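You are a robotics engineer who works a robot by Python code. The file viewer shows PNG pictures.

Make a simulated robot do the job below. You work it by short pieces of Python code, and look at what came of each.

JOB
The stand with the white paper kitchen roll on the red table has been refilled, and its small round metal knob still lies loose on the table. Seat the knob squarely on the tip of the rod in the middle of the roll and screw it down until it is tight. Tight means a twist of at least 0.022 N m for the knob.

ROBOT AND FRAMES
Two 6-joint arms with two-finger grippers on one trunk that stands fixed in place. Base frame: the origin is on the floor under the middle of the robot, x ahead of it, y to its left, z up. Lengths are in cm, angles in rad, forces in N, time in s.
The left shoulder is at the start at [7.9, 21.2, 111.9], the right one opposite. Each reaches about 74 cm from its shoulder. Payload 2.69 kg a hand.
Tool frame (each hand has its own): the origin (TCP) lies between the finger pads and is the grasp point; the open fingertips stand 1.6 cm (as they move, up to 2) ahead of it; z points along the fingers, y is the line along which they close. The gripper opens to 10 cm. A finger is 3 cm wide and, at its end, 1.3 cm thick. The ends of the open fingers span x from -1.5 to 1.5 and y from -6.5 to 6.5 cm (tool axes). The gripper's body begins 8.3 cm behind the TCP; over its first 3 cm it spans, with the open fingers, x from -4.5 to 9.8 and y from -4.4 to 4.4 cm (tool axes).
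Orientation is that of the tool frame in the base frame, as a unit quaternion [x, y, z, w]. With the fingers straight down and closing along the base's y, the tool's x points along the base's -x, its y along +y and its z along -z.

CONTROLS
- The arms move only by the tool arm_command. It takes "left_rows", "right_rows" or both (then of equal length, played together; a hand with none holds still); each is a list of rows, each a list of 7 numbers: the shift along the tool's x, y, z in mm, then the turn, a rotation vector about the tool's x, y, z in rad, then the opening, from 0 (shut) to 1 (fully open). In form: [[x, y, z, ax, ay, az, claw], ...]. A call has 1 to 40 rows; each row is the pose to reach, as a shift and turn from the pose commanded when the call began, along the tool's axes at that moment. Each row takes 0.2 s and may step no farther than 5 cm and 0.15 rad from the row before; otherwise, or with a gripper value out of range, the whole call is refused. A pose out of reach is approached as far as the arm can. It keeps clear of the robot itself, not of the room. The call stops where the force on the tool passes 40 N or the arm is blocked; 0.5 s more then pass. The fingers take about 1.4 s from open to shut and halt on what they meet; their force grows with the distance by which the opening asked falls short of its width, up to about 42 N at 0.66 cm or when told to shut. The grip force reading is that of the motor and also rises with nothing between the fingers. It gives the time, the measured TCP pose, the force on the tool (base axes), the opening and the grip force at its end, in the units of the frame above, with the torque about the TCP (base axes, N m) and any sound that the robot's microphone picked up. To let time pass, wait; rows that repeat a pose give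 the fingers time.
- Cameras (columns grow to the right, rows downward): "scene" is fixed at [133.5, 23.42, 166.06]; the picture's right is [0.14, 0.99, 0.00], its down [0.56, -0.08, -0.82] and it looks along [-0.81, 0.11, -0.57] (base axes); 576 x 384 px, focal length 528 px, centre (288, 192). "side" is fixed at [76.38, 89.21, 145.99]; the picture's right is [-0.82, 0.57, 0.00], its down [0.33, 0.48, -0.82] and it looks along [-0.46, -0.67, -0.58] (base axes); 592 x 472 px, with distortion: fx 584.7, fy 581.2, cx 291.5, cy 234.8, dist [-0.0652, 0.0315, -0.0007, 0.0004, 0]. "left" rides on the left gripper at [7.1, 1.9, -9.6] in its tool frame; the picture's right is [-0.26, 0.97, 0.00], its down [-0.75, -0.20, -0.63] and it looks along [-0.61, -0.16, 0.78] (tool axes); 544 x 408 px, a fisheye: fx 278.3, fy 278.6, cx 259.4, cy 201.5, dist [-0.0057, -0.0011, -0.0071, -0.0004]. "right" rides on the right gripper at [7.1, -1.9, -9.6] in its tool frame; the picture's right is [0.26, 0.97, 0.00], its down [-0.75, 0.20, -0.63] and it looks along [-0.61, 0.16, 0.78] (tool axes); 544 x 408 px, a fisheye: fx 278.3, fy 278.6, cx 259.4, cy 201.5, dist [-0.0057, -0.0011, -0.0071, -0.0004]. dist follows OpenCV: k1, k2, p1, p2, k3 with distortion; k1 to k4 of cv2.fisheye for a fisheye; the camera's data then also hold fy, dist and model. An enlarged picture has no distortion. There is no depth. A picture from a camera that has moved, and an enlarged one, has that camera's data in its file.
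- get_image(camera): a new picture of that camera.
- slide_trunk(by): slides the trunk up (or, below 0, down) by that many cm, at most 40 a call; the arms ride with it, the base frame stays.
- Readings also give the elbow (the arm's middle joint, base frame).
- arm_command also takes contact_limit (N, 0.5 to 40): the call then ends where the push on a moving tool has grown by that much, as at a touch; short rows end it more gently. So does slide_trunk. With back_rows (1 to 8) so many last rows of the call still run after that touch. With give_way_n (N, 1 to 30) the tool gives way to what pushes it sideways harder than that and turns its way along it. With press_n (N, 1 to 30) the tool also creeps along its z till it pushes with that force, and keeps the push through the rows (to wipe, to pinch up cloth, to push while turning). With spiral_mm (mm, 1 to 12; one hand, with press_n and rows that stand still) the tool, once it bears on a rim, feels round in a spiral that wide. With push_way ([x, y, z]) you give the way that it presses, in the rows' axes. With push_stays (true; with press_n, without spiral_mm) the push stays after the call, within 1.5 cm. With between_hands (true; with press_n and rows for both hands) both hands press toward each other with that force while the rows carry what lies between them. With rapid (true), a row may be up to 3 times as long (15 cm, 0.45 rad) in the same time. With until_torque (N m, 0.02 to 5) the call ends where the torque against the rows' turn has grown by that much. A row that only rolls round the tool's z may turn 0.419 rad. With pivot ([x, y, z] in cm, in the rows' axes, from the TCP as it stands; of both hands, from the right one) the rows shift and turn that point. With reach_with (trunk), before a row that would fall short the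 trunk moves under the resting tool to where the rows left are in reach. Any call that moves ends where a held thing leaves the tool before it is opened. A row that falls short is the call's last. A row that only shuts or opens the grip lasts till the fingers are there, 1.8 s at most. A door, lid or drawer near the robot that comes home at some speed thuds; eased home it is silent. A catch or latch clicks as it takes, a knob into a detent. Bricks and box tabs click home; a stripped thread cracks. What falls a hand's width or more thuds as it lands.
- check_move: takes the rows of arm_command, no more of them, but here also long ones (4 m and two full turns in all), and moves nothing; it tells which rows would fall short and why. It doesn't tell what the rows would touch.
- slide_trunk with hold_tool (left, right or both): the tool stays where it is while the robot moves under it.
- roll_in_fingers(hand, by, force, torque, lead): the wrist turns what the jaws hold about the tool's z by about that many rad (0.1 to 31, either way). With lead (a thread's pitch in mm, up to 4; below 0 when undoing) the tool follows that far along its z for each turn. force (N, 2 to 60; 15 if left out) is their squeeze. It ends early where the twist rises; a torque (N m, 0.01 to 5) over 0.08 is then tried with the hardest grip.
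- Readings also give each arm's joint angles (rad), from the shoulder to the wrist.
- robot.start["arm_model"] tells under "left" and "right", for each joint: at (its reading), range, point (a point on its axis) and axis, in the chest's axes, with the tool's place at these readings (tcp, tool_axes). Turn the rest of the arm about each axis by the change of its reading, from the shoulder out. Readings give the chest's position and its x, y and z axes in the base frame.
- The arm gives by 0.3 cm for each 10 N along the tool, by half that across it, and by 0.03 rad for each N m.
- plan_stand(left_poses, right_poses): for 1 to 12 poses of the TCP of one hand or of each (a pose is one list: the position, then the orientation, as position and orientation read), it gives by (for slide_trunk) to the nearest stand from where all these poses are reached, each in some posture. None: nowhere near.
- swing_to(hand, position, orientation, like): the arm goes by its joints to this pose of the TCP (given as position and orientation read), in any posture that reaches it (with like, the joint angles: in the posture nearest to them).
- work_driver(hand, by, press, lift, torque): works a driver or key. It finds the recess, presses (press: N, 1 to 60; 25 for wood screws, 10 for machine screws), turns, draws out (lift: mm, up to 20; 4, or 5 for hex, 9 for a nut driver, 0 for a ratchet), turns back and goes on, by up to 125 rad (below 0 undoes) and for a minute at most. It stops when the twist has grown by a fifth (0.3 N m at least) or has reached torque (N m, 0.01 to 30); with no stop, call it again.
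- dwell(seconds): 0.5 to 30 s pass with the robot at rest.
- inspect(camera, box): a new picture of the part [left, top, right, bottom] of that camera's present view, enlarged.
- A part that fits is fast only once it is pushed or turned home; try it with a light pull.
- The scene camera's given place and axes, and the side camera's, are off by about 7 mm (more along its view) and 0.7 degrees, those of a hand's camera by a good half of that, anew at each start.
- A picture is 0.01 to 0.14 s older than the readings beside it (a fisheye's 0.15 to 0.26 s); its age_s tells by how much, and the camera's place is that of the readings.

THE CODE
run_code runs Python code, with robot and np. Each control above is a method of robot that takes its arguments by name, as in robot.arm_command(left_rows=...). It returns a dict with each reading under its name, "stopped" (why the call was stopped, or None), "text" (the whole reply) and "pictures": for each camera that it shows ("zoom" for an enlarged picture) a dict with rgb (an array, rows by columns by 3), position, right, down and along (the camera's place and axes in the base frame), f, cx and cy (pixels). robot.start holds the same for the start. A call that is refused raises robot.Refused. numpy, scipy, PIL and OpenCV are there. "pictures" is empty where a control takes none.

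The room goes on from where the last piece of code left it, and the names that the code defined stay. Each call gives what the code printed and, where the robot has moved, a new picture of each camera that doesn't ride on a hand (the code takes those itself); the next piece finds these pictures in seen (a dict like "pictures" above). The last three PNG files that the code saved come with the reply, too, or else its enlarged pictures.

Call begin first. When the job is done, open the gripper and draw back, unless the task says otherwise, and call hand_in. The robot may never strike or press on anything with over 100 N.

Request:
begin()

```text
The code runs in /workdir/runs/start0.
clock: 0.0
left_position: [23.09, 30.45, 119.49]
left_orientation: [0.0, 1.0, -0.001, 0.001]
left_force: [0.9, 0.2, -0.4]
left_ft_torque: [0.02, -0.02, -0.02]
left_grip_width: 10.0
left_finger_force: 0.0
left_joint angles: [0.511, 2.346, 0.0, 1.855, -0.681, 1.841, -2.777]
left_elbow: [4.0, 41.87, 131.99]
right_position: [48.03, 9.08, 112.7]
right_orientation: [-0.001, 1.0, 0.0, 0.0]
right_force: [0.0, -0.5, -0.1]
right_ft_torque: [0.01, -0.01, 0.0]
right_grip_width: 10.01
right_finger_force: 0.0
right_joint angles: [2.035, -0.051, 0.0, 0.15, -2.653, 2.011, -2.574]
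right_elbow: [31.48, -6.31, 125.14]
trunk travel left (down, up): [-67.4, 26.6]
chest position: [0.03, -0.05, 111.55]
chest axes: [[1.0, 0.0, -0.0001], [0.0, 1.0, -0.0002], [0.0001, 0.0002, 1.0]]
at 0 s; pictures: scene, side
```

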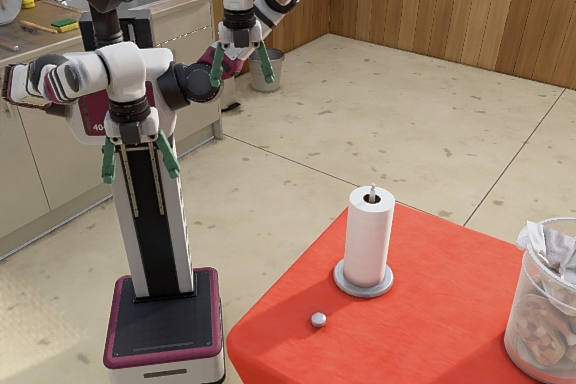

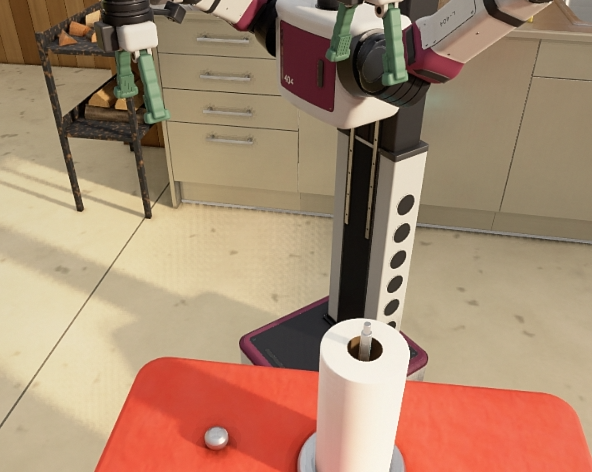

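```python
import pprint
for k,v in robot.start.items():
    if k!='pictures': print(k, v)
for k,v in robot.start['pictures'].items():
    print(k,{a:b for a,b in v.items() if a!='rgb'})
from PIL import Image
def save(p,name): Image.fromarray(p['rgb']).save(name)
z1=robot.inspect(camera='side',box=[185,410,255,466])['pictures']['zoom']; save(z1,'z1.png')
z2=robot.inspect(camera='side',box=[320,305,410,377])['pictures']['zoom']; save(z2,'z2.png')
z3=robot.inspect(camera='scene',box=[288,300,348,340])['pictures']['zoom']; save(z3,'z3.png')
for z in (z1,z2,z3): print({a:b for a,b in z.items() if a!='rgb'}, z['rgb'].shape)
```

```text
stopped None
text clock: 0.0
left_position: [23.09, 30.45, 119.49]
left_orientation: [0.0, 1.0, -0.001, 0.001]
left_force: [0.9, 0.2, -0.4]
left_ft_torque: [0.02, -0.02, -0.02]
left_grip_width: 10.0
left_finger_force: 0.0
left_joint angles: [0.511, 2.346, 0.0, 1.855, -0.681, 1.841, -2.777]
left_elbow: [4.0, 41.87, 131.99]
right_position: [48.03, 9.08, 112.7]
right_orientation: [-0.001, 1.0, 0.0, 0.0]
right_force: [0.0, -0.5, -0.1]
right_ft_torque: [0.01, -0.01, 0.0]
right_grip_width: 10.01
right_finger_force: 0.0
right_joint angles: [2.035, -0.051, 0.0, 0.15, -2.653, 2.011, -2.574]
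right_elbow: [31.48, -6.31, 125.14]
trunk travel left (down, up): [-67.4, 26.6]
chest position: [0.03, -0.05, 111.55]
chest axes: [[1.0, 0.0, -0.0001], [0.0, 1.0, -0.0002], [0.0001, 0.0002, 1.0]]
clock 0.0
left_position [23.09, 30.45, 119.49]
left_orientation [0.0, 1.0, -0.001, 0.001]
left_force [0.9, 0.2, -0.4]
left_ft_torque [0.02, -0.02, -0.02]
left_grip_width 10.0
left_finger_force 0.0
left_joint angles [0.511, 2.346, 0.0, 1.855, -0.681, 1.841, -2.777]
left_elbow [4.0, 41.87, 131.99]
right_position [48.03, 9.08, 112.7]
right_orientation [-0.001, 1.0, 0.0, 0.0]
right_force [0.0, -0.5, -0.1]
right_ft_torque [0.01, -0.01, 0.0]
right_grip_width 10.01
right_finger_force 0.0
right_joint angles [2.035, -0.051, 0.0, 0.15, -2.653, 2.011, -2.574]
right_elbow [31.48, -6.31, 125.14]
trunk travel left (down, up) [-67.4, 26.6]
chest position [0.03, -0.05, 111.55]
chest axes [[1.0, 0.0, -0.0001], [0.0, 1.0, -0.0002], [0.0001, 0.0002, 1.0]]
arm_model {'left': {'at': [0.51051, 2.34502, 0.0, 1.85581, -0.68085, 1.84115, -2.77612], 'range': [[-1.15192, 2.96706], [-0.40143, 2.56563], [0.0, 0.0], [0.03491, 2.51327], [-2.86234, 2.86234], [-2.00713, 2.00713], [-3.00197, 3.00197]], 'point': [[6.99, 14.78, 0.01], [7.91, 21.13, 0.24], [5.99, 27.45, 5.8], [3.89, 41.79, 20.04], [10.76, 41.02, 24.12], [23.13, 30.19, 28.39], [23.13, 30.19, 22.89]], 'axis': [[0.0, -0.9553, -0.2957], [0.8724, -0.1445, 0.4669], [0.0, 0.0, 0.0], [0.4348, 0.6658, -0.6064], [-0.9, 0.3445, -0.2671], [0.3574, 0.934, 0.0002], [-0.0002, -0.0002, 1.0]], 'slides': [False, False, False, False, False, False, False], 'tcp': [23.13, 30.2, 7.89], 'tool_axes': [[-1.0, 0.0, -0.0002], [0.0, 1.0, 0.0002], [0.0002, 0.0002, -1.0]]}, 'right': {'at': [2.03558, -0.04992, 0.0, 0.1501, -2.65325, 2.00992, -2.57419], 'range': [[-1.15192, 2.96706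], [-0.40143, 2.56563], [0.0, 0.0], [0.03491, 2.51327], [-2.86234, 2.86234], [-2.00713, 2.00713], [-3.00197, 3.00197]], 'point': [[6.99, -14.82, 0.0], [8.68, -20.43, 2.63], [15.93, -16.54, 5.23], [31.6, -6.71, 13.64], [38.92, -3.58, 14.65], [48.07, 9.0, 21.46], [48.07, 9.0, 15.96]], 'axis': [[0.0, -0.9554, 0.2953], [0.4484, -0.264, -0.854], [0.0, 0.0, 0.0], [0.3064, -0.8521, 0.4243], [0.7632, 0.4863, 0.4255], [-0.5374, 0.8433, 0.0003], [0.0002, 0.0004, -1.0]], 'slides': [False, False, False, False, False, False, False], 'tcp': [48.08, 9.01, 0.96], 'tool_axes': [[-1.0, 0.0001, -0.0002], [0.0001, 1.0, 0.0004], [0.0002, 0.0004, -1.0]]}}
scene {'position': array([133.5 ,  23.42, 166.06]), 'right': array([0.1384, 0.9904, 0.    ]), 'down': array([ 0.5628, -0.0786, -0.8229]), 'along': array([-0.8149,  0.1139, -0.5682]), 'f': 527.5, 'cx': 288.0, 'cy': 192.0, 'age_s': 0.093}
right {'position': array([ 40.99,   7.2 , 122.29]), 'right': array([-2.575e-01,  9.663e-01,  5.000e-04]), 'down': array([0.751 , 0.1998, 0.6292]), 'along': array([ 0.6079,  0.1624, -0.7772]), 'f': 278.3, 'cx': 259.4, 'cy': 201.5, 'fy': 278.6, 'dist': array([-0.0057, -0.0011, -0.0071, -0.0004]), 'model': 'fisheye', 'age_s': 0.198}
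left {'position': array([ 16.11,  32.16, 129.09]), 'right': array([ 2.578e-01,  9.662e-01, -9.000e-04]), 'down': array([ 0.751 , -0.1997,  0.6293]), 'along': array([ 0.6078, -0.163 , -0.7772]), 'f': 278.3, 'cx': 259.4, 'cy': 201.5, 'fy': 278.6, 'dist': array([-0.0057, -0.0011, -0.0071, -0.0004]), 'model': 'fisheye', 'age_s': 0.19}
side {'position': array([ 76.38,  89.21, 145.99]), 'right': array([-0.824 ,  0.5666,  0.    ]), 'down': array([ 0.3276,  0.4765, -0.8159]), 'along': array([-0.4622, -0.6723, -0.5782]), 'f': 584.7, 'cx': 291.5, 'cy': 234.8, 'fy': 581.2, 'dist': array([-0.0652,  0.0315, -0.0007,  0.0004,  0.    ]), 'model': 'radial', 'age_s': 0.106}
{'position': array([ 76.38,  89.21, 145.99]), 'right': array([-0.824 ,  0.5666,  0.    ]), 'down': array([ 0.3276,  0.4765, -0.8159]), 'along': array([-0.4622, -0.6723, -0.5782]), 'f': 4792.4, 'cx': 888.9, 'cy': -1454.8, 'age_s': 0.106} (476, 592, 3)
{'position': array([ 76.38,  89.21, 145.99]), 'right': array([-0.824 ,  0.5666,  0.    ]), 'down': array([ 0.3276,  0.4765, -0.8159]), 'along': array([-0.4622, -0.6723, -0.5782]), 'f': 3799.9, 'cx': -184.4, 'cy': -459.9, 'age_s': 0.106} (476, 592, 3)
{'position': array([133.5 ,  23.42, 166.06]), 'right': array([0.1384, 0.9904, 0.    ]), 'down': array([ 0.5628, -0.0786, -0.8229]), 'along': array([-0.8149,  0.1139, -0.5682]), 'f': 5064.2, 'cx': 0.0, 'cy': -1036.8, 'age_s': 0.093} (384, 576, 3)
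at 0 s; pictures: z1.png, z2.png, z3.png
```

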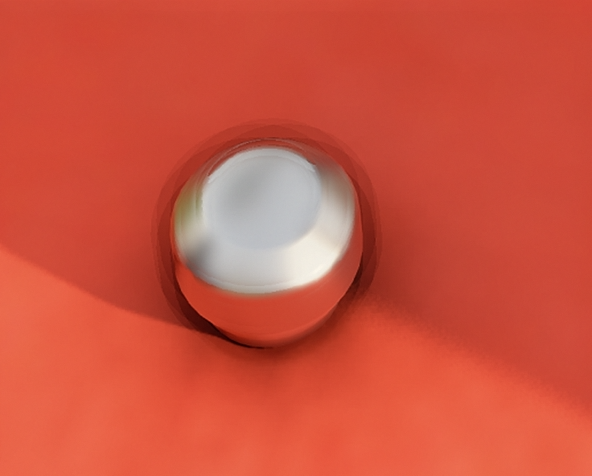

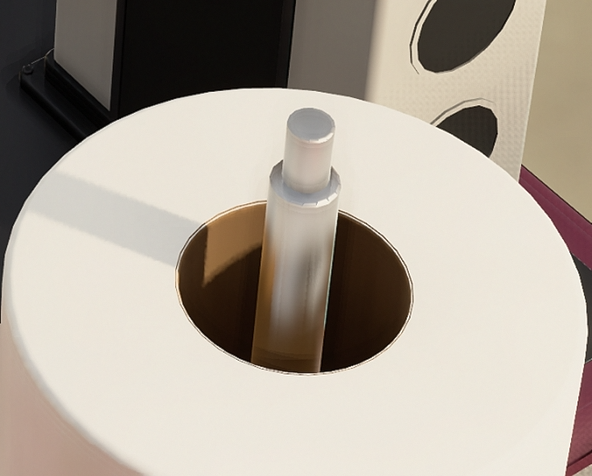

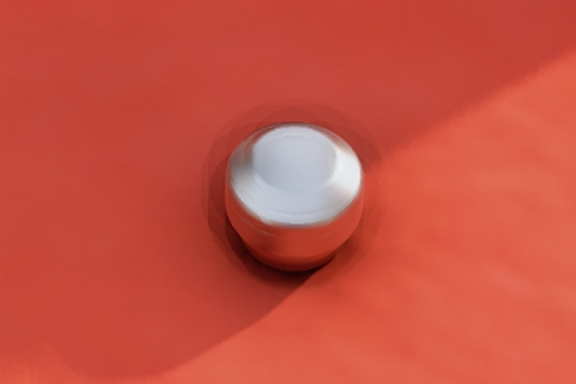

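```python
import cv2
from scipy.spatial.transform import Rotation as R
def ray(p,u,v):
    fy=p.get('fy',p['f'])
    if p.get('model')=='fisheye':
        K=np.array([[p['f'],0,p['cx']],[0,fy,p['cy']],[0,0,1.]])
        xy=cv2.fisheye.undistortPoints(np.array([[[u,v]]],float),K,np.array(p['dist'],float))[0,0]
    elif p.get('model')=='radial':
        K=np.array([[p['f'],0,p['cx']],[0,fy,p['cy']],[0,0,1.]])
        xy=cv2.undistortPoints(np.array([[[u,v]]],float),K,np.array(p['dist'],float))[0,0]
    else: xy=((u-p['cx'])/p['f'],(v-p['cy'])/fy)
    d=np.array(p['along'])+xy[0]*np.array(p['right'])+xy[1]*np.array(p['down'])
    return np.array(p['position'],float),d/np.linalg.norm(d)
def tri(rays):
    A=np.zeros((3,3));b=np.zeros(3)
    for o,d in rays:
        M=np.eye(3)-np.outer(d,d);A+=M;b+=M@o
    x=np.linalg.solve(A,b)
    return x,[round(float(np.linalg.norm((np.eye(3)-np.outer(d,d))@(x-o))),3) for o,d in rays]
def proj(p,X):
    X=np.array(X,float)-p['position']
    c=np.array([X@p['right'],X@p['down'],X@p['along']])
    fy=p.get('fy',p['f'])
    K=np.array([[p['f'],0,p['cx']],[0,fy,p['cy']],[0,0,1.]])
    if p.get('model')=='fisheye':
        return cv2.fisheye.distortPoints(np.array([[c[:2]/c[2]]]),K,np.array(p['dist'],float))[0,0]
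    if p.get('model')=='radial':
        return cv2.projectPoints(c[None],np.zeros(3),np.zeros(3),K,np.array(p['dist'],float))[0][0,0]
    return np.array([p['cx']+p['f']*c[0]/c[2],p['cy']+fy*c[1]/c[2]])
def atz(r,z):
    o,d=r; return o+d*(z-o[2])/d[2]
z4=robot.inspect(camera='scene',box=[336,172,408,220])['pictures']['zoom']; save(z4,'z4.png')
print(tri([ray(z1,262,198),ray(z3,295,162)]))
Image.fromarray(robot.start['pictures']['left']['rgb']).save('l.png')
Image.fromarray(robot.start['pictures']['right']['rgb']).save('r.png')
```

```text
(array([56.13396319, 41.65856235, 77.05443019]), [1.041, 1.041])
at 0 s; pictures: z4.png, l.png, r.png
```

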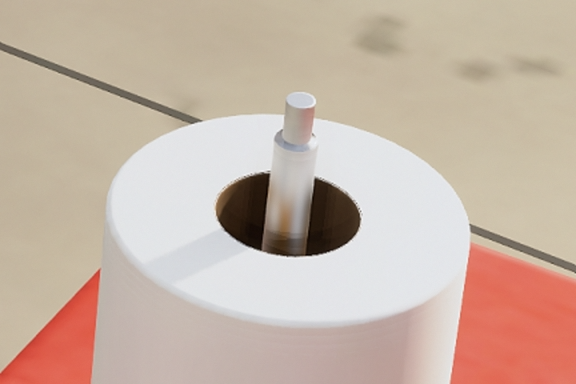

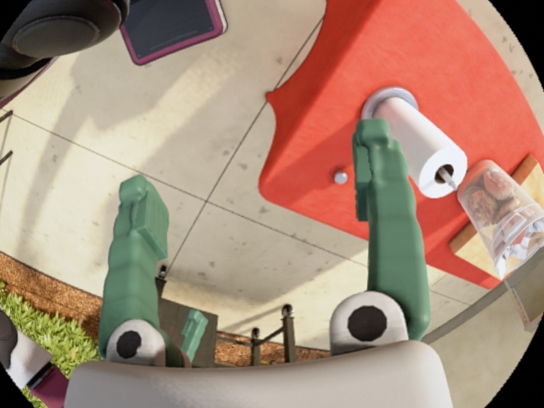

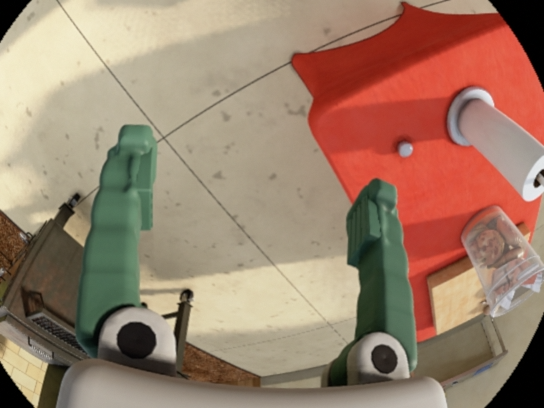

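```python
S=robot.start['pictures']
print('knob',tri([ray(z1,262,198),ray(z3,295,162),ray(S['left'],341,177),ray(S['right'],406,149)]))
print('knob hands',tri([ray(S['left'],341,177),ray(S['right'],406,149)]))
print('tip',tri([ray(z2,311,124),ray(z4,300,100)]))
print('tip',tri([ray(z2,311,124),ray(z4,300,100),ray(S['left'],455,188)]))
print('shoulder',tri([ray(z2,305,183),ray(z4,296,141)]))
print('rolltop',tri([ray(z2,295,285),ray(z4,288,212)]))
z5=robot.inspect(camera='left',box=[320,80,490,215])['pictures']['zoom']; save(z5,'z5.png')
z6=robot.inspect(camera='right',box=[380,80,544,215])['pictures']['zoom']; save(z6,'z6.png')
```

```text
knob (array([55.70641312, 41.61722021, 76.51401137]), [1.153, 1.014, 0.56, 0.328])
knob hands (array([55.62827648, 41.74904365, 76.31259298]), [0.422, 0.422])
tip (array([ 42.56101313,  55.27844257, 101.70491985]), [0.997, 0.997])
tip (array([ 42.55152974,  55.14086488, 101.59874971]), [0.978, 1.033, 0.24])
shoulder (array([ 42.58237555,  55.30291742, 100.36744851]), [1.006, 1.006])
rolltop (array([42.59482514, 55.33327068, 97.97594049]), [1.038, 1.038])
at 0 s; pictures: z5.png, z6.png
```

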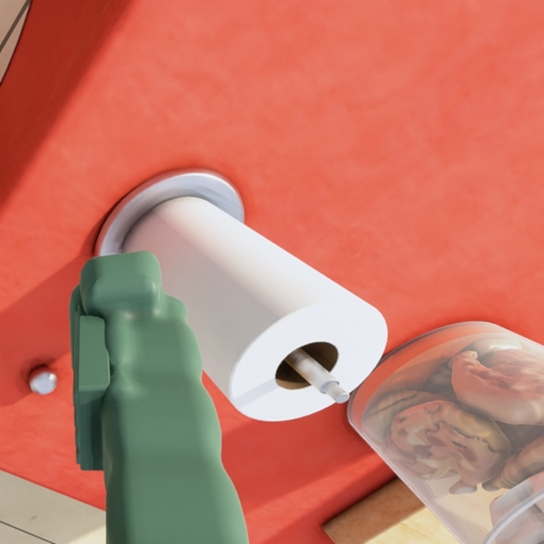

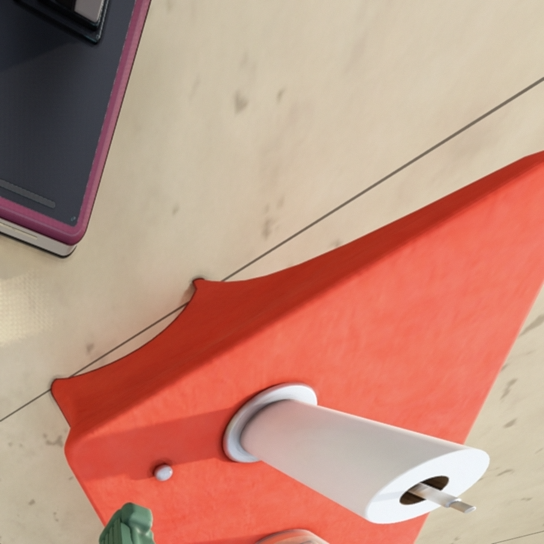

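```python
from scipy.optimize import least_squares
AM=robot.start['arm_model']
def fk(hand,q,chest=np.array([0.03,-0.05,111.55])):
    m=AM[hand]; Rm=np.eye(3); t=np.zeros(3); pts=[]
    for i in range(7):
        p=np.array(m['point'][i]); pts.append(Rm@p+t+chest)
        if i==2: continue
        a=np.array(m['axis'][i]); a=a/np.linalg.norm(a)
        Ri=R.from_rotvec(a*(q[i]-m['at'][i])).as_matrix()
        t=Rm@(p-Ri@p)+t; Rm=Rm@Ri
    return Rm@np.array(m['tcp'])+t+chest, Rm@np.array(m['tool_axes']).T, np.array(pts)
def ik(hand,pos,Rt,q0,chest=np.array([0.03,-0.05,111.55])):
    idx=[0,1,3,4,5,6]; rg=np.array(AM[hand]['range'])[idx]
    def f(x):
        q=np.zeros(7);q[idx]=x
        p,Rm,_=fk(hand,q,chest)
        return np.r_[p-pos,20*R.from_matrix(Rm@Rt.T).as_rotvec()]
    x0=np.clip(np.array(q0)[idx],rg[:,0]+1e-4,rg[:,1]-1e-4)
    s=least_squares(f,x0,bounds=(rg[:,0],rg[:,1]))
    q=np.zeros(7);q[idx]=s.x
    return q,np.linalg.norm(s.fun)
R0=R.from_quat([0,1,0,0]).as_matrix()
def down(yaw): return R.from_euler('z',yaw).as_matrix()@R0
np.set_printoptions(precision=3,suppress=True,linewidth=160)
q0=robot.start['left_joint angles']
for dz in (0,-10,-20,10):
  ch=np.array([0.03,-0.05,111.55+dz])
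  for P in ([55.7,41.6,108],[55.7,41.6,90],[55.7,41.6,75.5],[42.5,55.2,110],[42.5,55.2,102]):
    q,e=ik('left',np.array(P),down(0.4),q0,ch)
    p,Rm,pts=fk('left',q,ch)
    print(dz,P,q,round(e,2),'elbow',pts[3],pts[4])
```

```text
0 [55.7, 41.6, 108] [-0.601  2.566  0.     1.294 -0.334  0.936 -3.002] 10.03 elbow [ 18.621  38.126 131.448] [ 25.686  41.935 131.392]
0 [55.7, 41.6, 90] [ 0.99   0.81   0.     0.738 -2.581  1.844 -3.002] 1.45 elbow [ 31.099  37.712 105.576] [ 38.183  41.485 105.668]
0 [55.7, 41.6, 75.5] [ 0.83   0.669  0.     0.566 -2.649  1.464 -3.002] 2.65 elbow [30.08  35.632 99.872] [36.635 39.42  97.203]
0 [42.5, 55.2, 110] [ 0.774  1.506  0.     1.073 -1.936  2.007 -3.002] 5.5 elbow [ 17.491  48.262 114.845] [ 22.787  52.994 118.585]
0 [42.5, 55.2, 102] [ 0.699  1.387  0.     1.063 -2.042  2.002 -3.002] 3.62 elbow [ 18.957  47.848 111.411] [ 24.793  52.627 114.158]
-10 [55.7, 41.6, 108] [-0.473  2.566  0.     1.129 -0.315  1.159 -3.002] 11.33 elbow [ 16.988  37.718 122.765] [ 23.672  41.708 124.723]
-10 [55.7, 41.6, 90] [ 1.18   0.878  0.     0.719 -2.6    2.007 -3.002] 1.91 elbow [ 32.091  37.787 101.001] [ 38.989  41.616 102.482]
-10 [55.7, 41.6, 75.5] [ 0.925  0.771  0.     0.709 -2.591  1.741 -3.002] 1.61 elbow [30.659 37.309 93.503] [37.702 41.097 92.805]
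-10 [42.5, 55.2, 110] [-0.338  2.433  0.     0.946 -0.74   1.496 -3.002] 8.7 elbow [ 14.071  40.35  121.818] [ 19.493  45.174 125.25 ]
-10 [42.5, 55.2, 102] [ 0.796  1.532  0.     1.074 -1.915  2.007 -3.002] 6.18 elbow [ 17.118  48.298 105.625] [ 22.262  53.01  109.597]
-20 [55.7, 41.6, 108] [-0.373  2.566  0.     0.966 -0.274  1.319 -3.002] 14.1 elbow [ 15.591  37.443 113.653] [ 21.435  41.596 117.264]
-20 [55.7, 41.6, 90] [-0.573  2.566  0.     1.261 -0.332  0.986 -3.002] 10.16 elbow [ 18.286  38.033 111.747] [ 25.321  41.881 112.113]
-20 [55.7, 41.6, 75.5] [ 1.086  0.851  0.     0.749 -2.585  1.954 -3.002] 1.53 elbow [31.652 37.909 88.393] [38.679 41.667 89.364]
-20 [42.5, 55.2, 110] [-0.301  2.533  0.     0.735 -0.67   1.64  -3.002] 11.86 elbow [ 14.322  38.043 113.71 ] [ 18.55   42.622 118.77 ]
-20 [42.5, 55.2, 102] [-0.327  2.454  0.     0.906 -0.727  1.529 -3.002] 9.25 elbow [ 14.094  39.886 112.246] [ 19.306  44.676 116.03 ]
10 [55.7, 41.6, 108] [ 1.134  0.868  0.     0.747 -2.593  1.999 -3.002] 1.67 elbow [ 31.88   37.896 119.76 ] [ 38.848  41.649 121.097]
10 [55.7, 41.6, 90] [ 0.864  0.717  0.     0.645 -2.618  1.598 -3.002] 2.06 elbow [ 30.247  36.514 111.322] [ 37.1    40.312 109.575]
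10 [55.7, 41.6, 75.5] [ 0.782  0.564  0.     0.346 -2.718  1.116 -3.002] 4.84 elbow [ 29.877  33.408 107.337] [ 35.312  37.041 102.68 ]
10 [42.5, 55.2, 110] [ 0.652  1.371  0.     1.07  -2.036  1.962 -3.002] 3.4 elbow [ 18.72   47.9   120.517] [ 24.678  52.698 122.948]
10 [42.5, 55.2, 102] [ 0.496  1.285  0.     1.082 -2.055  1.804 -3.002] 3.03 elbow [ 17.913  47.726 116.747] [ 24.199  52.587 117.879]
at 0 s; pictures: none, as the robot has not moved
```

```python
rng=np.random.default_rng(0)
def allik(hand,P,Rt,ch,n=25):
    out=[];rg=np.array(AM[hand]['range'])
    for _ in range(n):
        q,e=ik(hand,np.array(P,float),Rt,rng.uniform(rg[:,0],rg[:,1]),ch)
        if e<0.05 and not any(np.abs(q-o).max()<0.02 for o in out): out.append(q)
    return out
for dz in (0,10,20):
  ch=np.array([0.03,-0.05,111.55+dz])
  for P in ([55.7,41.6,108],[55.7,41.6,90],[55.7,41.6,75.5],[42.5,55.2,110],[42.5,55.2,102]):
    for q in allik('left',P,down(-0.3),ch,14):
        p,Rm,pts=fk('left',q,ch)
        print(dz,P,q,'elbow',pts[3],pts[4])
```

```text
0 [55.7, 41.6, 90] [ 1.04   0.602  0.     0.852  0.477 -1.954 -0.397] elbow [ 33.729  32.464 103.973] [ 41.477  34.49  104.516]
0 [55.7, 41.6, 90] [ 1.085  0.802  0.     0.537 -2.635  1.792  2.458] elbow [ 32.279  36.838 107.702] [ 39.089  41.03  106.998]
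10 [55.7, 41.6, 108] [ 1.25   0.853  0.     0.515 -2.687  1.937  2.437] elbow [ 32.915  36.71  122.38 ] [ 39.724  40.944 122.767]
10 [55.7, 41.6, 90] [ 0.993  0.519  0.     0.565  0.414 -1.623 -0.477] elbow [ 33.629  30.725 111.784] [ 40.973  33.169 109.657]
10 [55.7, 41.6, 90] [ 1.231  0.513  0.     0.037  0.373 -1.354 -0.599] elbow [ 36.231  28.584 118.078] [ 42.44   31.549 113.945]
10 [42.5, 55.2, 102] [ 0.585  1.115  0.     1.306  1.042 -2.007 -0.376] elbow [ 21.253  45.474 113.804] [ 28.47   48.413 115.729]
10 [42.5, 55.2, 102] [ 0.658  1.23   0.     0.825 -2.187  1.858  2.315] elbow [ 20.861  46.592 117.366] [ 26.369  52.4   117.971]
20 [55.7, 41.6, 108] [ 1.014  0.587  0.     0.829  0.468 -1.904 -0.405] elbow [ 33.501  32.283 123.116] [ 41.257  34.35  123.257]
20 [42.5, 55.2, 110] [ 0.553  1.088  0.     1.298  1.017 -1.966 -0.388] elbow [ 21.01  45.23 122.76] [ 28.29   48.226 124.327]
20 [42.5, 55.2, 110] [ 0.623  1.207  0.     0.82  -2.185  1.814  2.314] elbow [ 20.691  46.476 126.388] [ 26.21   52.298 126.656]
20 [42.5, 55.2, 102] [ 0.543  1.096  0.     0.728 -2.227  1.63   2.27 ] elbow [ 20.755  45.376 122.793] [ 25.984  51.339 121.558]
20 [42.5, 55.2, 102] [ 0.481  0.956  0.     1.188  0.88  -1.799 -0.474] elbow [ 20.88   43.45  118.871] [ 28.135  46.886 118.868]
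at 0 s; pictures: none, as the robot has not moved
```

```python
def show(r,hands=('left',)):
    print('stopped',r.get('stopped'),'t',r.get('clock'))
    for h in hands:
        print(h,r[h+'_position'],r[h+'_orientation'],'F',r[h+'_force'],'T',r[h+'_ft_torque'],'w',r[h+'_grip_width'],'ff',r[h+'_finger_force'],'q',r[h+'_joint angles'],'elbow',r[h+'_elbow'])
    print('chest',r.get('chest position'))
r=robot.slide_trunk(by=20); print(r['text'])
ch=np.array(r['chest position'])
for P in ([50,40,110],[50,40,108],[52,42,106],[45,50,112]):
    for q in allik('left',P,down(0),ch,20):
        p,Rm,pts=fk('left',q,ch)
        print(P,q,'elbow',pts[3],pts[4])
for dz in (-20,-15,-10,-5,0):
    ch2=np.array([0.03,-0.05,111.55+dz])
    print(dz,ik('left',np.array([55.7,41.6,75.5]),down(0),[1.04,0.6,0,0.85,0.477,-1.9,0],ch2))
```

```text
clock: 2.8
left_position: [23.12, 30.19, 139.56]
left_orientation: [0.0, 1.0, -0.001, 0.001]
left_force: [0.1, -0.4, -0.4]
left_ft_torque: [-0.01, -0.02, 0.01]
left_grip_width: 10.0
left_finger_force: 0.0
left_joint angles: [0.51, 2.353, 0.0, 1.847, -0.675, 1.845, -2.784]
left_elbow: [3.66, 41.58, 151.39]
right_position: [48.11, 9.04, 132.62]
right_orientation: [-0.001, 1.0, 0.0, 0.001]
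right_force: [0.9, -1.7, 0.1]
right_ft_torque: [-0.02, 0.0, 0.01]
right_grip_width: 10.01
right_finger_force: 0.0
right_joint angles: [2.049, -0.047, 0.0, 0.131, -2.651, 2.002, -2.58]
right_elbow: [31.35, -6.61, 145.45]
trunk travel left (down, up): [-87.4, 6.6]
chest position: [-0.08, 0.06, 131.45]
chest axes: [[1.0, 0.0, -0.0002], [0.0, 1.0, -0.0004], [0.0002, 0.0004, 1.0]]
[50, 40, 110] [ 0.799  0.876  0.     1.086 -2.402  2.005  2.992] elbow [ 27.461  40.463 122.454] [ 34.794  43.452 123.773]
[50, 40, 108] [ 0.765  0.857  0.     1.077 -2.414  1.961  2.985] elbow [ 27.117  40.278 121.462] [ 34.491  43.303 122.421]
[52, 42, 106] [ 0.834  0.832  0.     0.848 -2.496  1.838  2.858] elbow [ 28.516  39.348 122.412] [ 35.59   43.14  122.277]
-20 (array([ 1.2  ,  0.631,  0.   ,  0.717,  0.448, -2.007, -0.141]), np.float64(0.5807427198316696))
-15 (array([ 1.048,  0.606,  0.   ,  0.855,  0.479, -1.965, -0.096]), np.float64(9.046698941727943e-12))
-10 (array([ 0.99 ,  0.566,  0.   ,  0.783,  0.454, -1.834, -0.119]), np.float64(1.3597393685306429e-13))
-5 (array([ 0.987,  0.524,  0.   ,  0.596,  0.418, -1.648, -0.169]), np.float64(3.662428592073629e-14))
0 (array([ 1.037,  0.481,  0.   ,  0.298,  0.391, -1.386, -0.236]), np.float64(0.5511144307692276))
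at 3 s; pictures: scene, side
```

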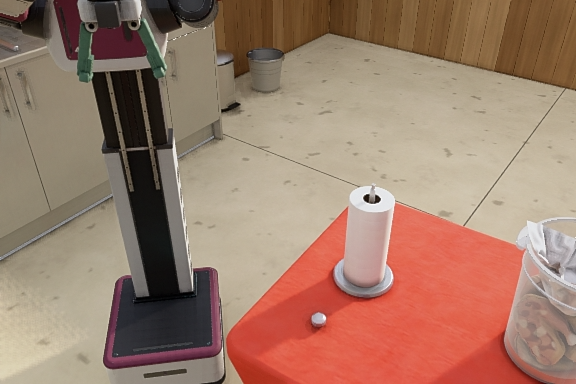

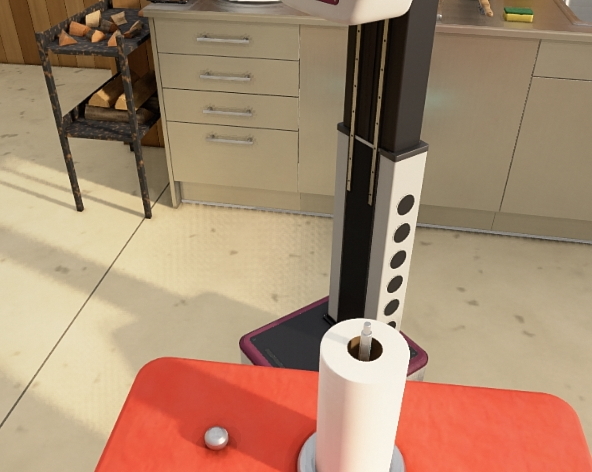

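```python
r=robot.slide_trunk(by=5)
ch=np.array(r['chest position'])
q,e=ik('left',np.array([55.7,41.6,114]),down(0),[1.04,0.6,0,0.85,0.477,-1.9,0],ch); print(q,e)
r=robot.swing_to(hand='left',position=[55.7,41.6,114],orientation=[0,1,0,0],like=[float(x) for x in q]); print(r['text'])
p=robot.get_image(camera='left')['pictures']['left']; save(p,'l.png')
```

```text
[ 1.023  0.593  0.     0.845  0.473 -1.929 -0.099] 2.4449608049564616e-12
clock: 9.6
left_position: [55.71, 41.67, 113.96]
left_orientation: [0.0, 1.0, -0.001, 0.002]
left_force: [0.1, 0.1, -0.1]
left_ft_torque: [-0.01, 0.01, 0.02]
left_grip_width: 10.0
left_finger_force: 0.1
left_joint angles: [1.018, 0.593, 0.0, 0.852, 0.476, -1.927, -0.098]
left_elbow: [33.47, 32.33, 128.56]
right_position: [48.16, 9.09, 137.52]
right_orientation: [-0.001, 1.0, 0.0, -0.001]
right_force: [0.5, 0.3, 0.2]
right_ft_torque: [-0.05, 0.04, -0.01]
right_grip_width: 10.01
right_finger_force: 0.1
right_joint angles: [2.026, -0.051, 0.0, 0.166, -2.655, 2.018, -2.571]
right_elbow: [32.03, -6.59, 150.26]
trunk travel left (down, up): [-92.4, 1.6]
chest position: [0.04, 0.07, 136.68]
chest axes: [[1.0, 0.0002, -0.0004], [-0.0002, 1.0, -0.0002], [0.0004, 0.0002, 1.0]]
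at 10 s; pictures: scene, side, l.png
```

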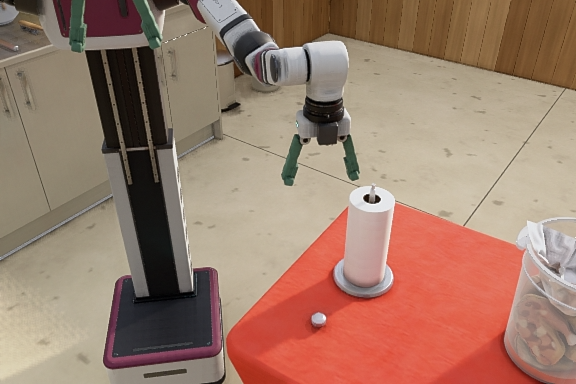

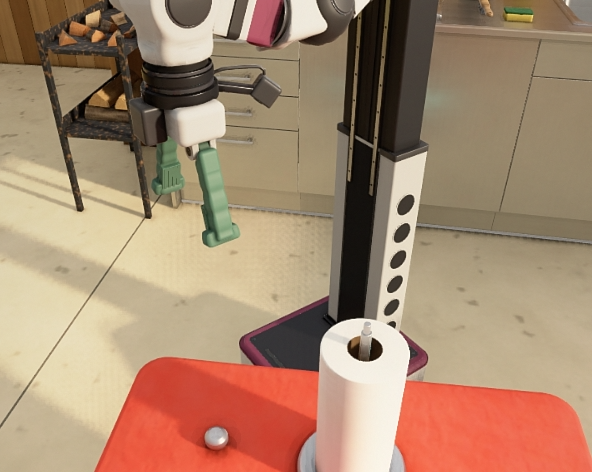

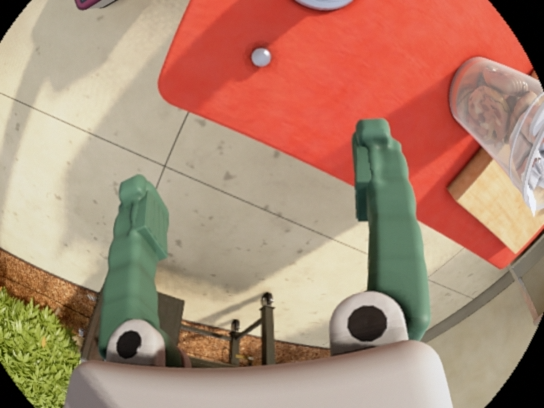

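```python
state={'r':r}
def pose(h='left',r=None):
    r=r or state['r']
    return np.array(r[h+'_position'],float),R.from_quat(r[h+'_orientation']).as_matrix()
def mkrows(h,P=None,Rt=None,claw=1.0,step=2.0,astep=0.1,hold=0):
    p,Rm=pose(h)
    d=np.zeros(3) if P is None else Rm.T@(np.array(P,float)-p)
    a=np.zeros(3) if Rt is None else R.from_matrix(Rm.T@Rt).as_rotvec()
    n=int(max(1,np.ceil(np.linalg.norm(d)/step),np.ceil(np.linalg.norm(a)/astep)))
    rows=[[*map(float,10*d*i/n),*map(float,a*i/n),float(claw)] for i in range(1,n+1)]
    return rows+[rows[-1]]*hold
def cmd(**kw):
    r=robot.arm_command(**kw); state['r']=r; return r
def move(h,P=None,Rt=None,claw=1.0,step=2.0,astep=0.1,hold=0,**kw):
    r=cmd(**{h+'_rows':mkrows(h,P,Rt,claw,step,astep,hold)},**kw); show(r,(h,)); return r
def trunk(by,**kw):
    r=robot.slide_trunk(by=by,**kw); state['r']=r; show(r); return r
def img(c,name=None):
    p=robot.get_image(camera=c)['pictures'][c]
    if name: save(p,name)
    return p
def zoom(c,X,half,name=None,p=None):
    p=p or img(c); u,v=proj(p,X); H,W=p['rgb'].shape[:2]
    hv=half*H/W
    u=np.clip(u,half,W-half); v=np.clip(v,hv,H-hv)
    z=robot.inspect(camera=c,box=[int(round(u-half)),int(round(v-hv)),int(round(u+half)),int(round(v+hv))])['pictures']['zoom']
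    if name: save(z,name)
    return z
K=np.array([55.7,41.6,76.5])
ka=zoom('left',K,45,'ka.png')
move('left',None,down(0.4))
trunk(-24)
kb=zoom('left',K,45,'kb.png')
img('left','l.png');
```

```text
stopped None t 11.0
left [55.73, 41.57, 114.04] [-0.2, 0.98, 0.003, -0.002] F [0.6, 0.1, 0.9] T [0.01, 0.01, 0.0] w 10.0 ff 0.0 q [1.031, 0.59, 0.0, 0.829, 0.463, -1.927, 0.297] elbow [33.96, 32.67, 128.58]
chest [0.02, 0.06, 136.68]
stopped None t 14.3
left [55.75, 41.62, 90.06] [-0.198, 0.98, 0.002, -0.002] F [-0.1, -0.5, 0.2] T [0.01, -0.04, -0.01] w 10.0 ff 0.1 q [1.033, 0.59, 0.0, 0.827, 0.463, -1.927, 0.295] elbow [33.91, 32.39, 105.03]
chest [0.02, 0.04, 112.67]
at 14 s; pictures: scene, side, ka.png, kb.png, l.png
```

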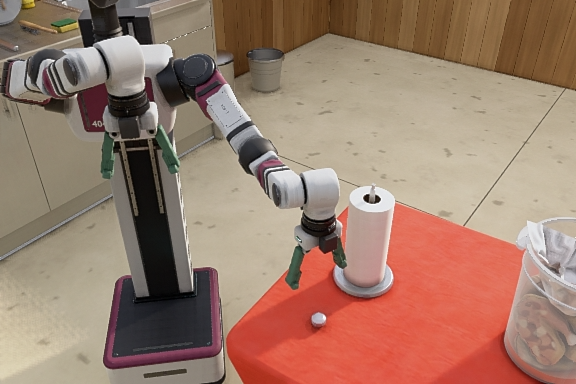

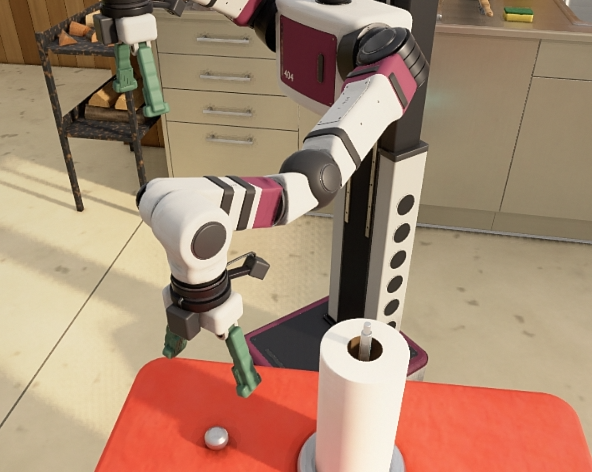

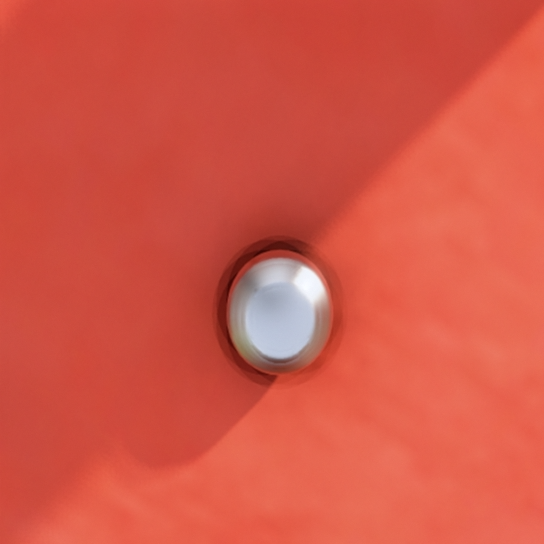

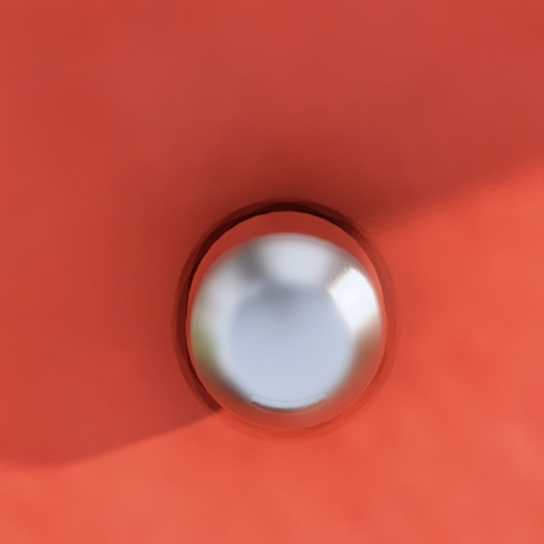

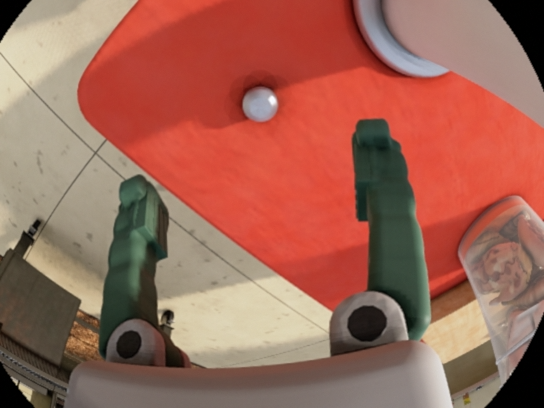

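```python
obs=[]
def rec(z,tag):
    p,Rm=pose('left'); obs.append(dict(z=z,p=p,R=Rm,tag=tag)); 
rec(kb,'kb')
trunk(-8)
kc=zoom('left',K,55,'kc.png'); rec(kc,'kc')
move('left',[55.7,41.6,82],down(1.7),astep=0.14)
kd=zoom('left',K,55,'kd.png'); rec(kd,'kd')
move('left',[55.7,41.6,82],down(3.0),astep=0.14)
ke=zoom('left',K,55,'ke.png'); rec(ke,'ke')
for z in (ka,kb,kc,kd,ke): print({a:b for a,b in z.items() if a!='rgb'}, z['rgb'].shape)
```

```text
stopped None t 15.8
left [55.78, 41.75, 82.03] [-0.198, 0.98, 0.002, -0.002] F [-0.5, 0.5, 1.0] T [-0.01, 0.04, 0.01] w 10.0 ff 0.1 q [1.038, 0.592, 0.0, 0.822, 0.463, -1.927, 0.293] elbow [33.89, 32.44, 96.75]
chest [0.08, 0.04, 104.57]
stopped None t 18.2
left [55.74, 41.43, 82.05] [0.752, -0.659, 0.0, 0.001] F [-0.1, -0.4, -0.7] T [0.01, -0.05, 0.0] w 10.0 ff 0.1 q [1.028, 0.588, 0.0, 0.841, 0.469, -1.93, 1.604] elbow [33.71, 32.42, 96.37]
chest [0.12, 0.07, 104.57]
stopped None t 20.5
left [55.75, 41.65, 82.01] [0.998, -0.07, 0.001, -0.001] F [-0.2, 0.0, 0.6] T [0.03, 0.04, 0.02] w 10.0 ff 0.0 q [1.019, 0.595, 0.0, 0.857, 0.475, -1.936, 2.908] elbow [33.71, 32.33, 96.4]
chest [0.12, 0.07, 104.57]
{'position': array([ 48.58,  43.51, 123.5 ]), 'right': array([ 0.259,  0.966, -0.001]), 'down': array([ 0.749, -0.2  ,  0.632]), 'along': array([ 0.61 , -0.165, -0.775]), 'f': 1417.3, 'cx': 268.1, 'cy': 1123.1, 'age_s': 0.195} (544, 544, 3)
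{'position': array([48.44, 40.57, 99.63]), 'right': array([-0.138,  0.991,  0.004]), 'down': array([0.773, 0.105, 0.626]), 'along': array([ 0.62,  0.09, -0.78]), 'f': 1526.8, 'cx': 280.1, 'cy': 878.8, 'age_s': 0.196} (544, 544, 3)
{'position': array([48.46, 40.67, 91.69]), 'right': array([-0.139,  0.99 ,  0.003]), 'down': array([0.772, 0.107, 0.626]), 'along': array([ 0.62 ,  0.089, -0.779]), 'f': 1289.8, 'cx': 283.7, 'cy': 585.1, 'age_s': 0.19} (544, 544, 3)
{'position': array([54.71, 34.2 , 91.49]), 'right': array([-0.992,  0.13 ,  0.003]), 'down': array([0.102, 0.77 , 0.63 ]), 'along': array([ 0.079,  0.625, -0.776]), 'f': 1292.7, 'cx': 278.8, 'cy': 570.5, 'age_s': 0.178} (544, 544, 3)
{'position': array([62.4 , 38.75, 91.54]), 'right': array([-0.39 , -0.921, -0.003]), 'down': array([-0.717,  0.301,  0.629]), 'along': array([-0.578,  0.248, -0.777]), 'f': 1289.8, 'cx': 269.0, 'cy': 584.8, 'age_s': 0.202} (544, 544, 3)
at 20 s; pictures: scene, side, kc.png, kd.png, ke.png
```

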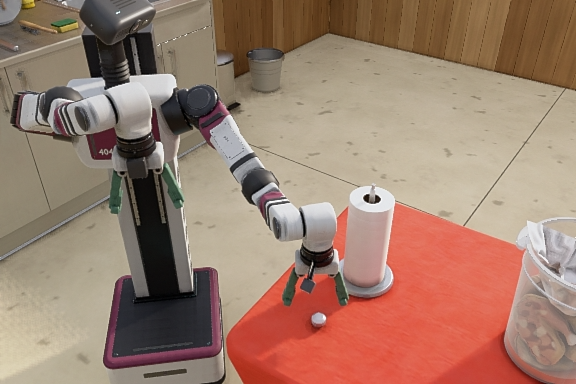

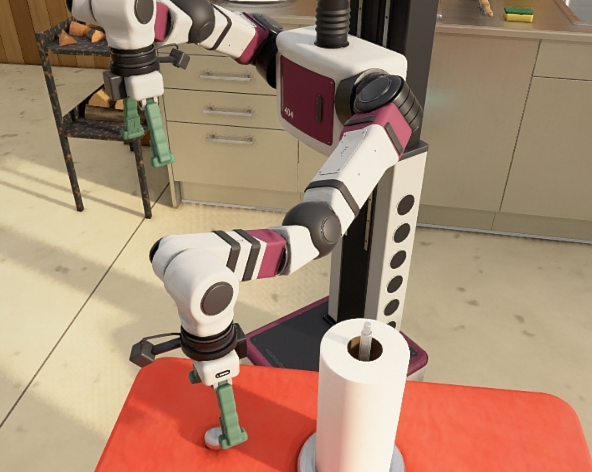

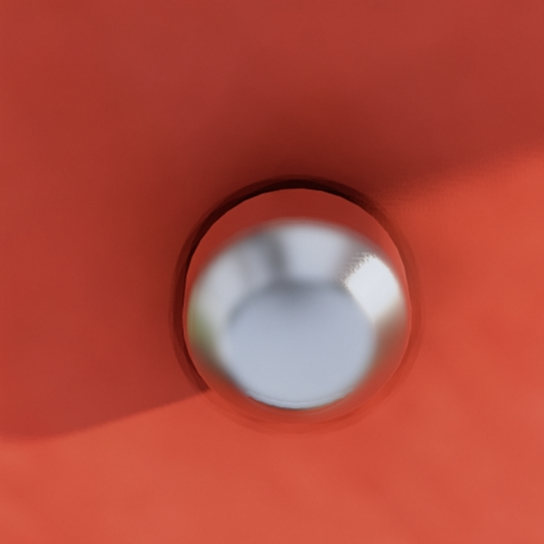

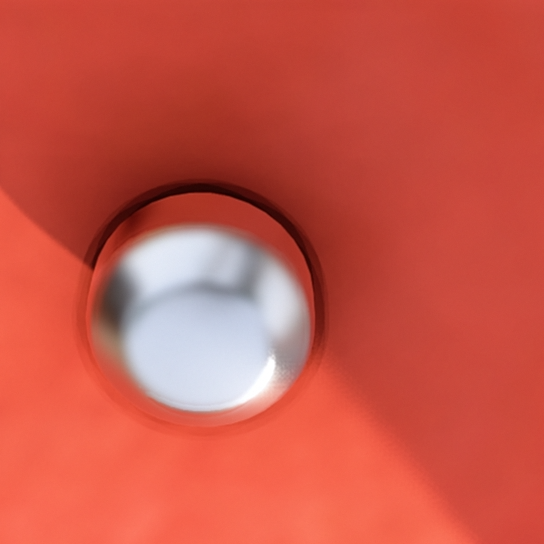

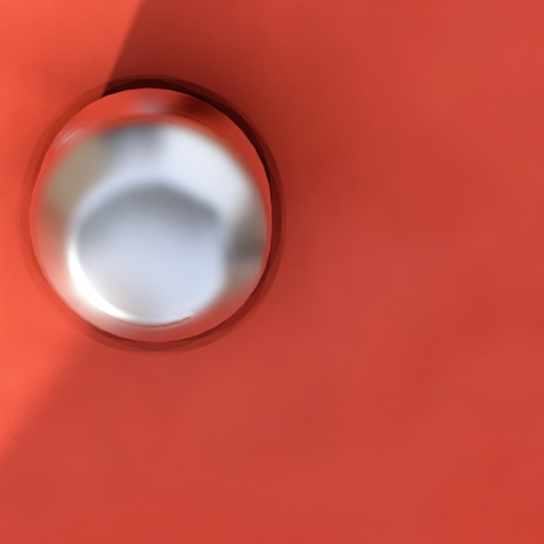

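```python
pts=[(ka,(280,320),down(0)),(kb,(290,346),obs[0]['R']),(kc,(298,344),obs[1]['R']),(kd,(199,351),obs[2]['R']),(ke,(150,254),obs[3]['R'])]
print(tri([ray(z,*uv) for z,uv,_ in pts]))
def corr(z,c):
    # camera correction in camera's own axes: c[:3] cm, c[3:] rad
    B=np.array([z['right'],z['down'],z['along']]).T
    B2=B@R.from_rotvec(c[3:]).as_matrix()
    o=dict(z); o['position']=z['position']+B@c[:3]; o['right'],o['down'],o['along']=B2.T
    return o
def f(x):
    res=[]
    for z,uv,_ in pts:
        res+=list((proj(corr(z,x[3:]),x[:3])-uv)/3)
    return np.r_[res,x[3:6]/0.25,x[6:9]/0.005]
s=least_squares(f,np.r_[K,np.zeros(6)]); print(s.x,s.fun)
print(np.sqrt(np.diag(np.linalg.inv(s.jac.T@s.jac))))
CL=s.x[3:]; K=s.x[:3]
for z in (z1,z3): print(proj(z,K))
```

```text
(array([56.541, 42.133, 76.797]), [0.451, 0.224, 0.216, 0.246, 0.663])
[56.442 42.468 76.385  0.285  0.013 -0.     0.003  0.007  0.005] [ 0.436 -0.382  0.663  0.272  0.395 -0.171 -1.525 -0.984  0.515  1.044  1.139  0.052 -0.     0.615  1.415  0.973]
[0.027 0.032 0.368 0.063 0.204 0.222 0.003 0.004 0.004]
[293.163 203.363]
[358.258 226.996]
at 20 s; pictures: none, as the robot has not moved
```

```python
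move('left',[56.44,42.47,82],down(0.4),astep=0.14,claw=1.0)
move('left',[56.44,42.47,79.5],down(0.4),claw=0.5,step=1,hold=3)
img('left','l.png')
zs=zoom('side',K+[0,0,1],55,'zs.png'); zc=zoom('scene',K+[0,0,1],48,'zc.png')
```

```text
stopped None t 24.7
left [56.25, 42.45, 82.01] [-0.197, 0.981, 0.001, 0.002] F [0.4, 0.5, -0.1] T [0.04, -0.03, 0.01] w 10.0 ff 0.0 q [1.084, 0.599, 0.0, 0.705, 0.445, -1.859, 0.244] elbow [34.31, 32.26, 98.18]
chest [0.12, 0.07, 104.57]
stopped None t 26.0
left [56.45, 42.32, 79.49] [-0.2, 0.98, -0.001, -0.001] F [0.4, -1.1, -0.4] T [0.0, 0.02, 0.0] w 5.03 ff 0.0 q [1.087, 0.574, 0.0, 0.602, 0.429, -1.768, 0.227] elbow [34.55, 31.48, 97.82]
chest [0.12, 0.07, 104.57]
at 26 s; pictures: scene, side, l.png, zs.png, zc.png
```

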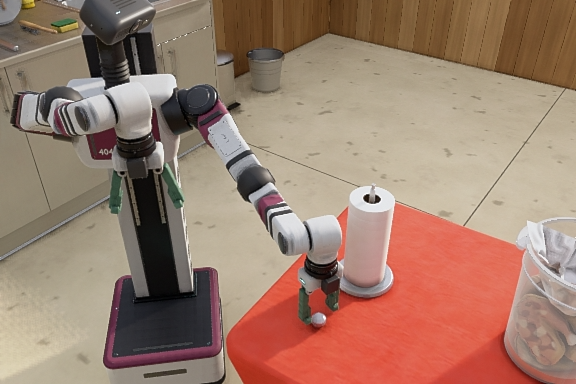

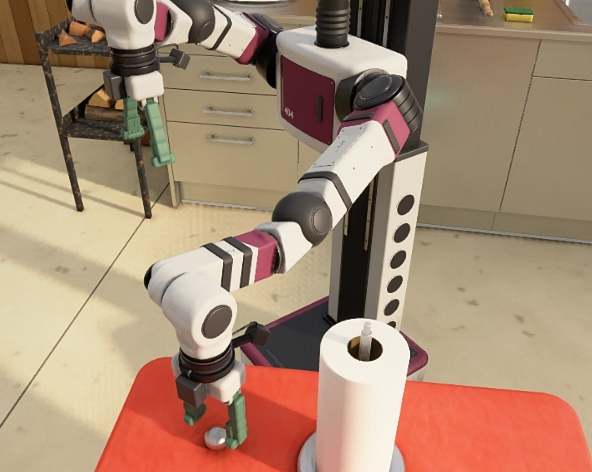

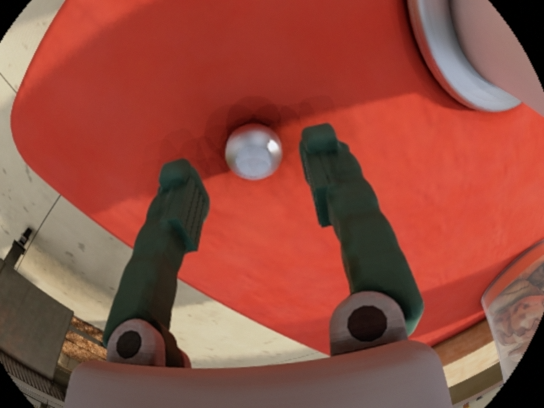

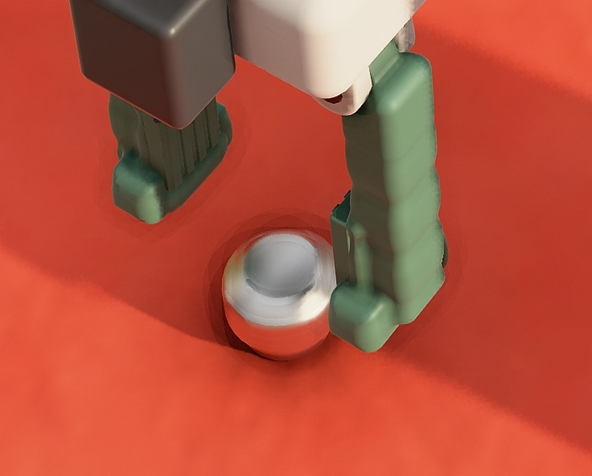

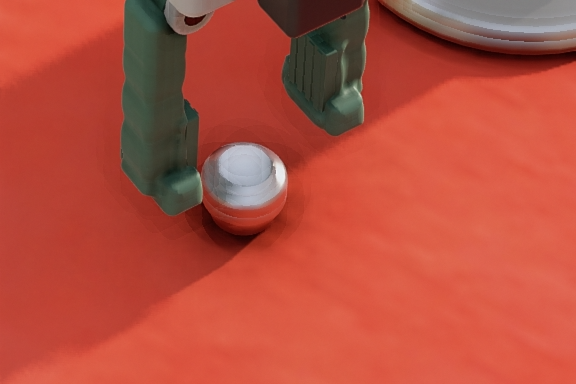

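```python
trunk(-4,hold_tool='left')
move('left',[56.44,42.47,77.8],down(0.4),claw=0.5,step=0.5,hold=1,contact_limit=4)
r=move('left',[56.44,42.47,74.8],down(0.4),claw=0.5,step=0.1,contact_limit=3)
print(r['text'])
img('left','l.png')
zs=zoom('side',K+[0,0,0],55,'zs.png'); zc=zoom('scene',K+[0,0,0],48,'zc.png')
```

```text
stopped None t 27.4
left [56.46, 42.35, 79.5] [-0.2, 0.98, -0.001, -0.001] F [1.2, 0.1, 0.4] T [0.01, 0.02, 0.01] w 5.03 ff 0.0 q [1.124, 0.604, 0.0, 0.67, 0.442, -1.874, 0.244] elbow [34.61, 31.69, 95.29]
chest [-0.11, -0.0, 100.96]
stopped None t 28.6
left [56.35, 42.32, 77.77] [-0.196, 0.981, -0.002, -0.002] F [0.0, 0.7, 0.0] T [0.01, 0.03, 0.02] w 5.03 ff 0.0 q [1.105, 0.593, 0.0, 0.649, 0.438, -1.833, 0.229] elbow [34.49, 31.88, 94.8]
chest [-0.09, -0.0, 100.96]
stopped stopped in row 21 (left hand): the force on the tool changed by as much as was asked; the commanded pose now lies on the row's line, as far along as the tool got t 33.2
left [56.49, 42.47, 76.0] [-0.2, 0.98, 0.002, 0.0] F [-0.5, -0.1, 0.7] T [-0.03, -0.01, 0.0] w 5.03 ff 0.3 q [1.108, 0.579, 0.0, 0.571, 0.421, -1.759, 0.211] elbow [34.82, 31.43, 94.63]
chest [-0.02, 0.04, 100.73]
clock: 33.2
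left_position: [56.49, 42.47, 76.0]
left_orientation: [-0.2, 0.98, 0.002, 0.0]
left_force: [-0.5, -0.1, 0.7]
left_ft_torque: [-0.03, -0.01, 0.0]
left_grip_width: 5.03
left_finger_force: 0.3
left_joint angles: [1.108, 0.579, 0.0, 0.571, 0.421, -1.759, 0.211]
left_elbow: [34.82, 31.43, 94.63]
right_position: [48.03, 9.07, 101.55]
right_orientation: [-0.001, 1.0, 0.0, 0.0]
right_force: [0.3, 0.0, 0.0]
right_ft_torque: [-0.02, 0.0, -0.01]
right_grip_width: 10.01
right_finger_force: 0.0
right_joint angles: [2.028, -0.051, 0.0, 0.164, -2.655, 2.016, -2.571]
right_elbow: [31.66, -7.0, 113.96]
left joints allow a turn about the tool's z of: [3.142, -2.793]
trunk travel left (down, up): [-56.5, 37.5]
chest position: [-0.02, 0.04, 100.73]
chest axes: [[1.0, 0.0, 0.0], [0.0, 1.0, 0.0], [0.0, 0.0, 1.0]]
stopped in row 21 (left hand): the force on the tool changed by as much as was asked; the commanded pose now lies on the row's line, as far along as the tool got
at 33 s; pictures: scene, side, l.png, zs.png, zc.png
```

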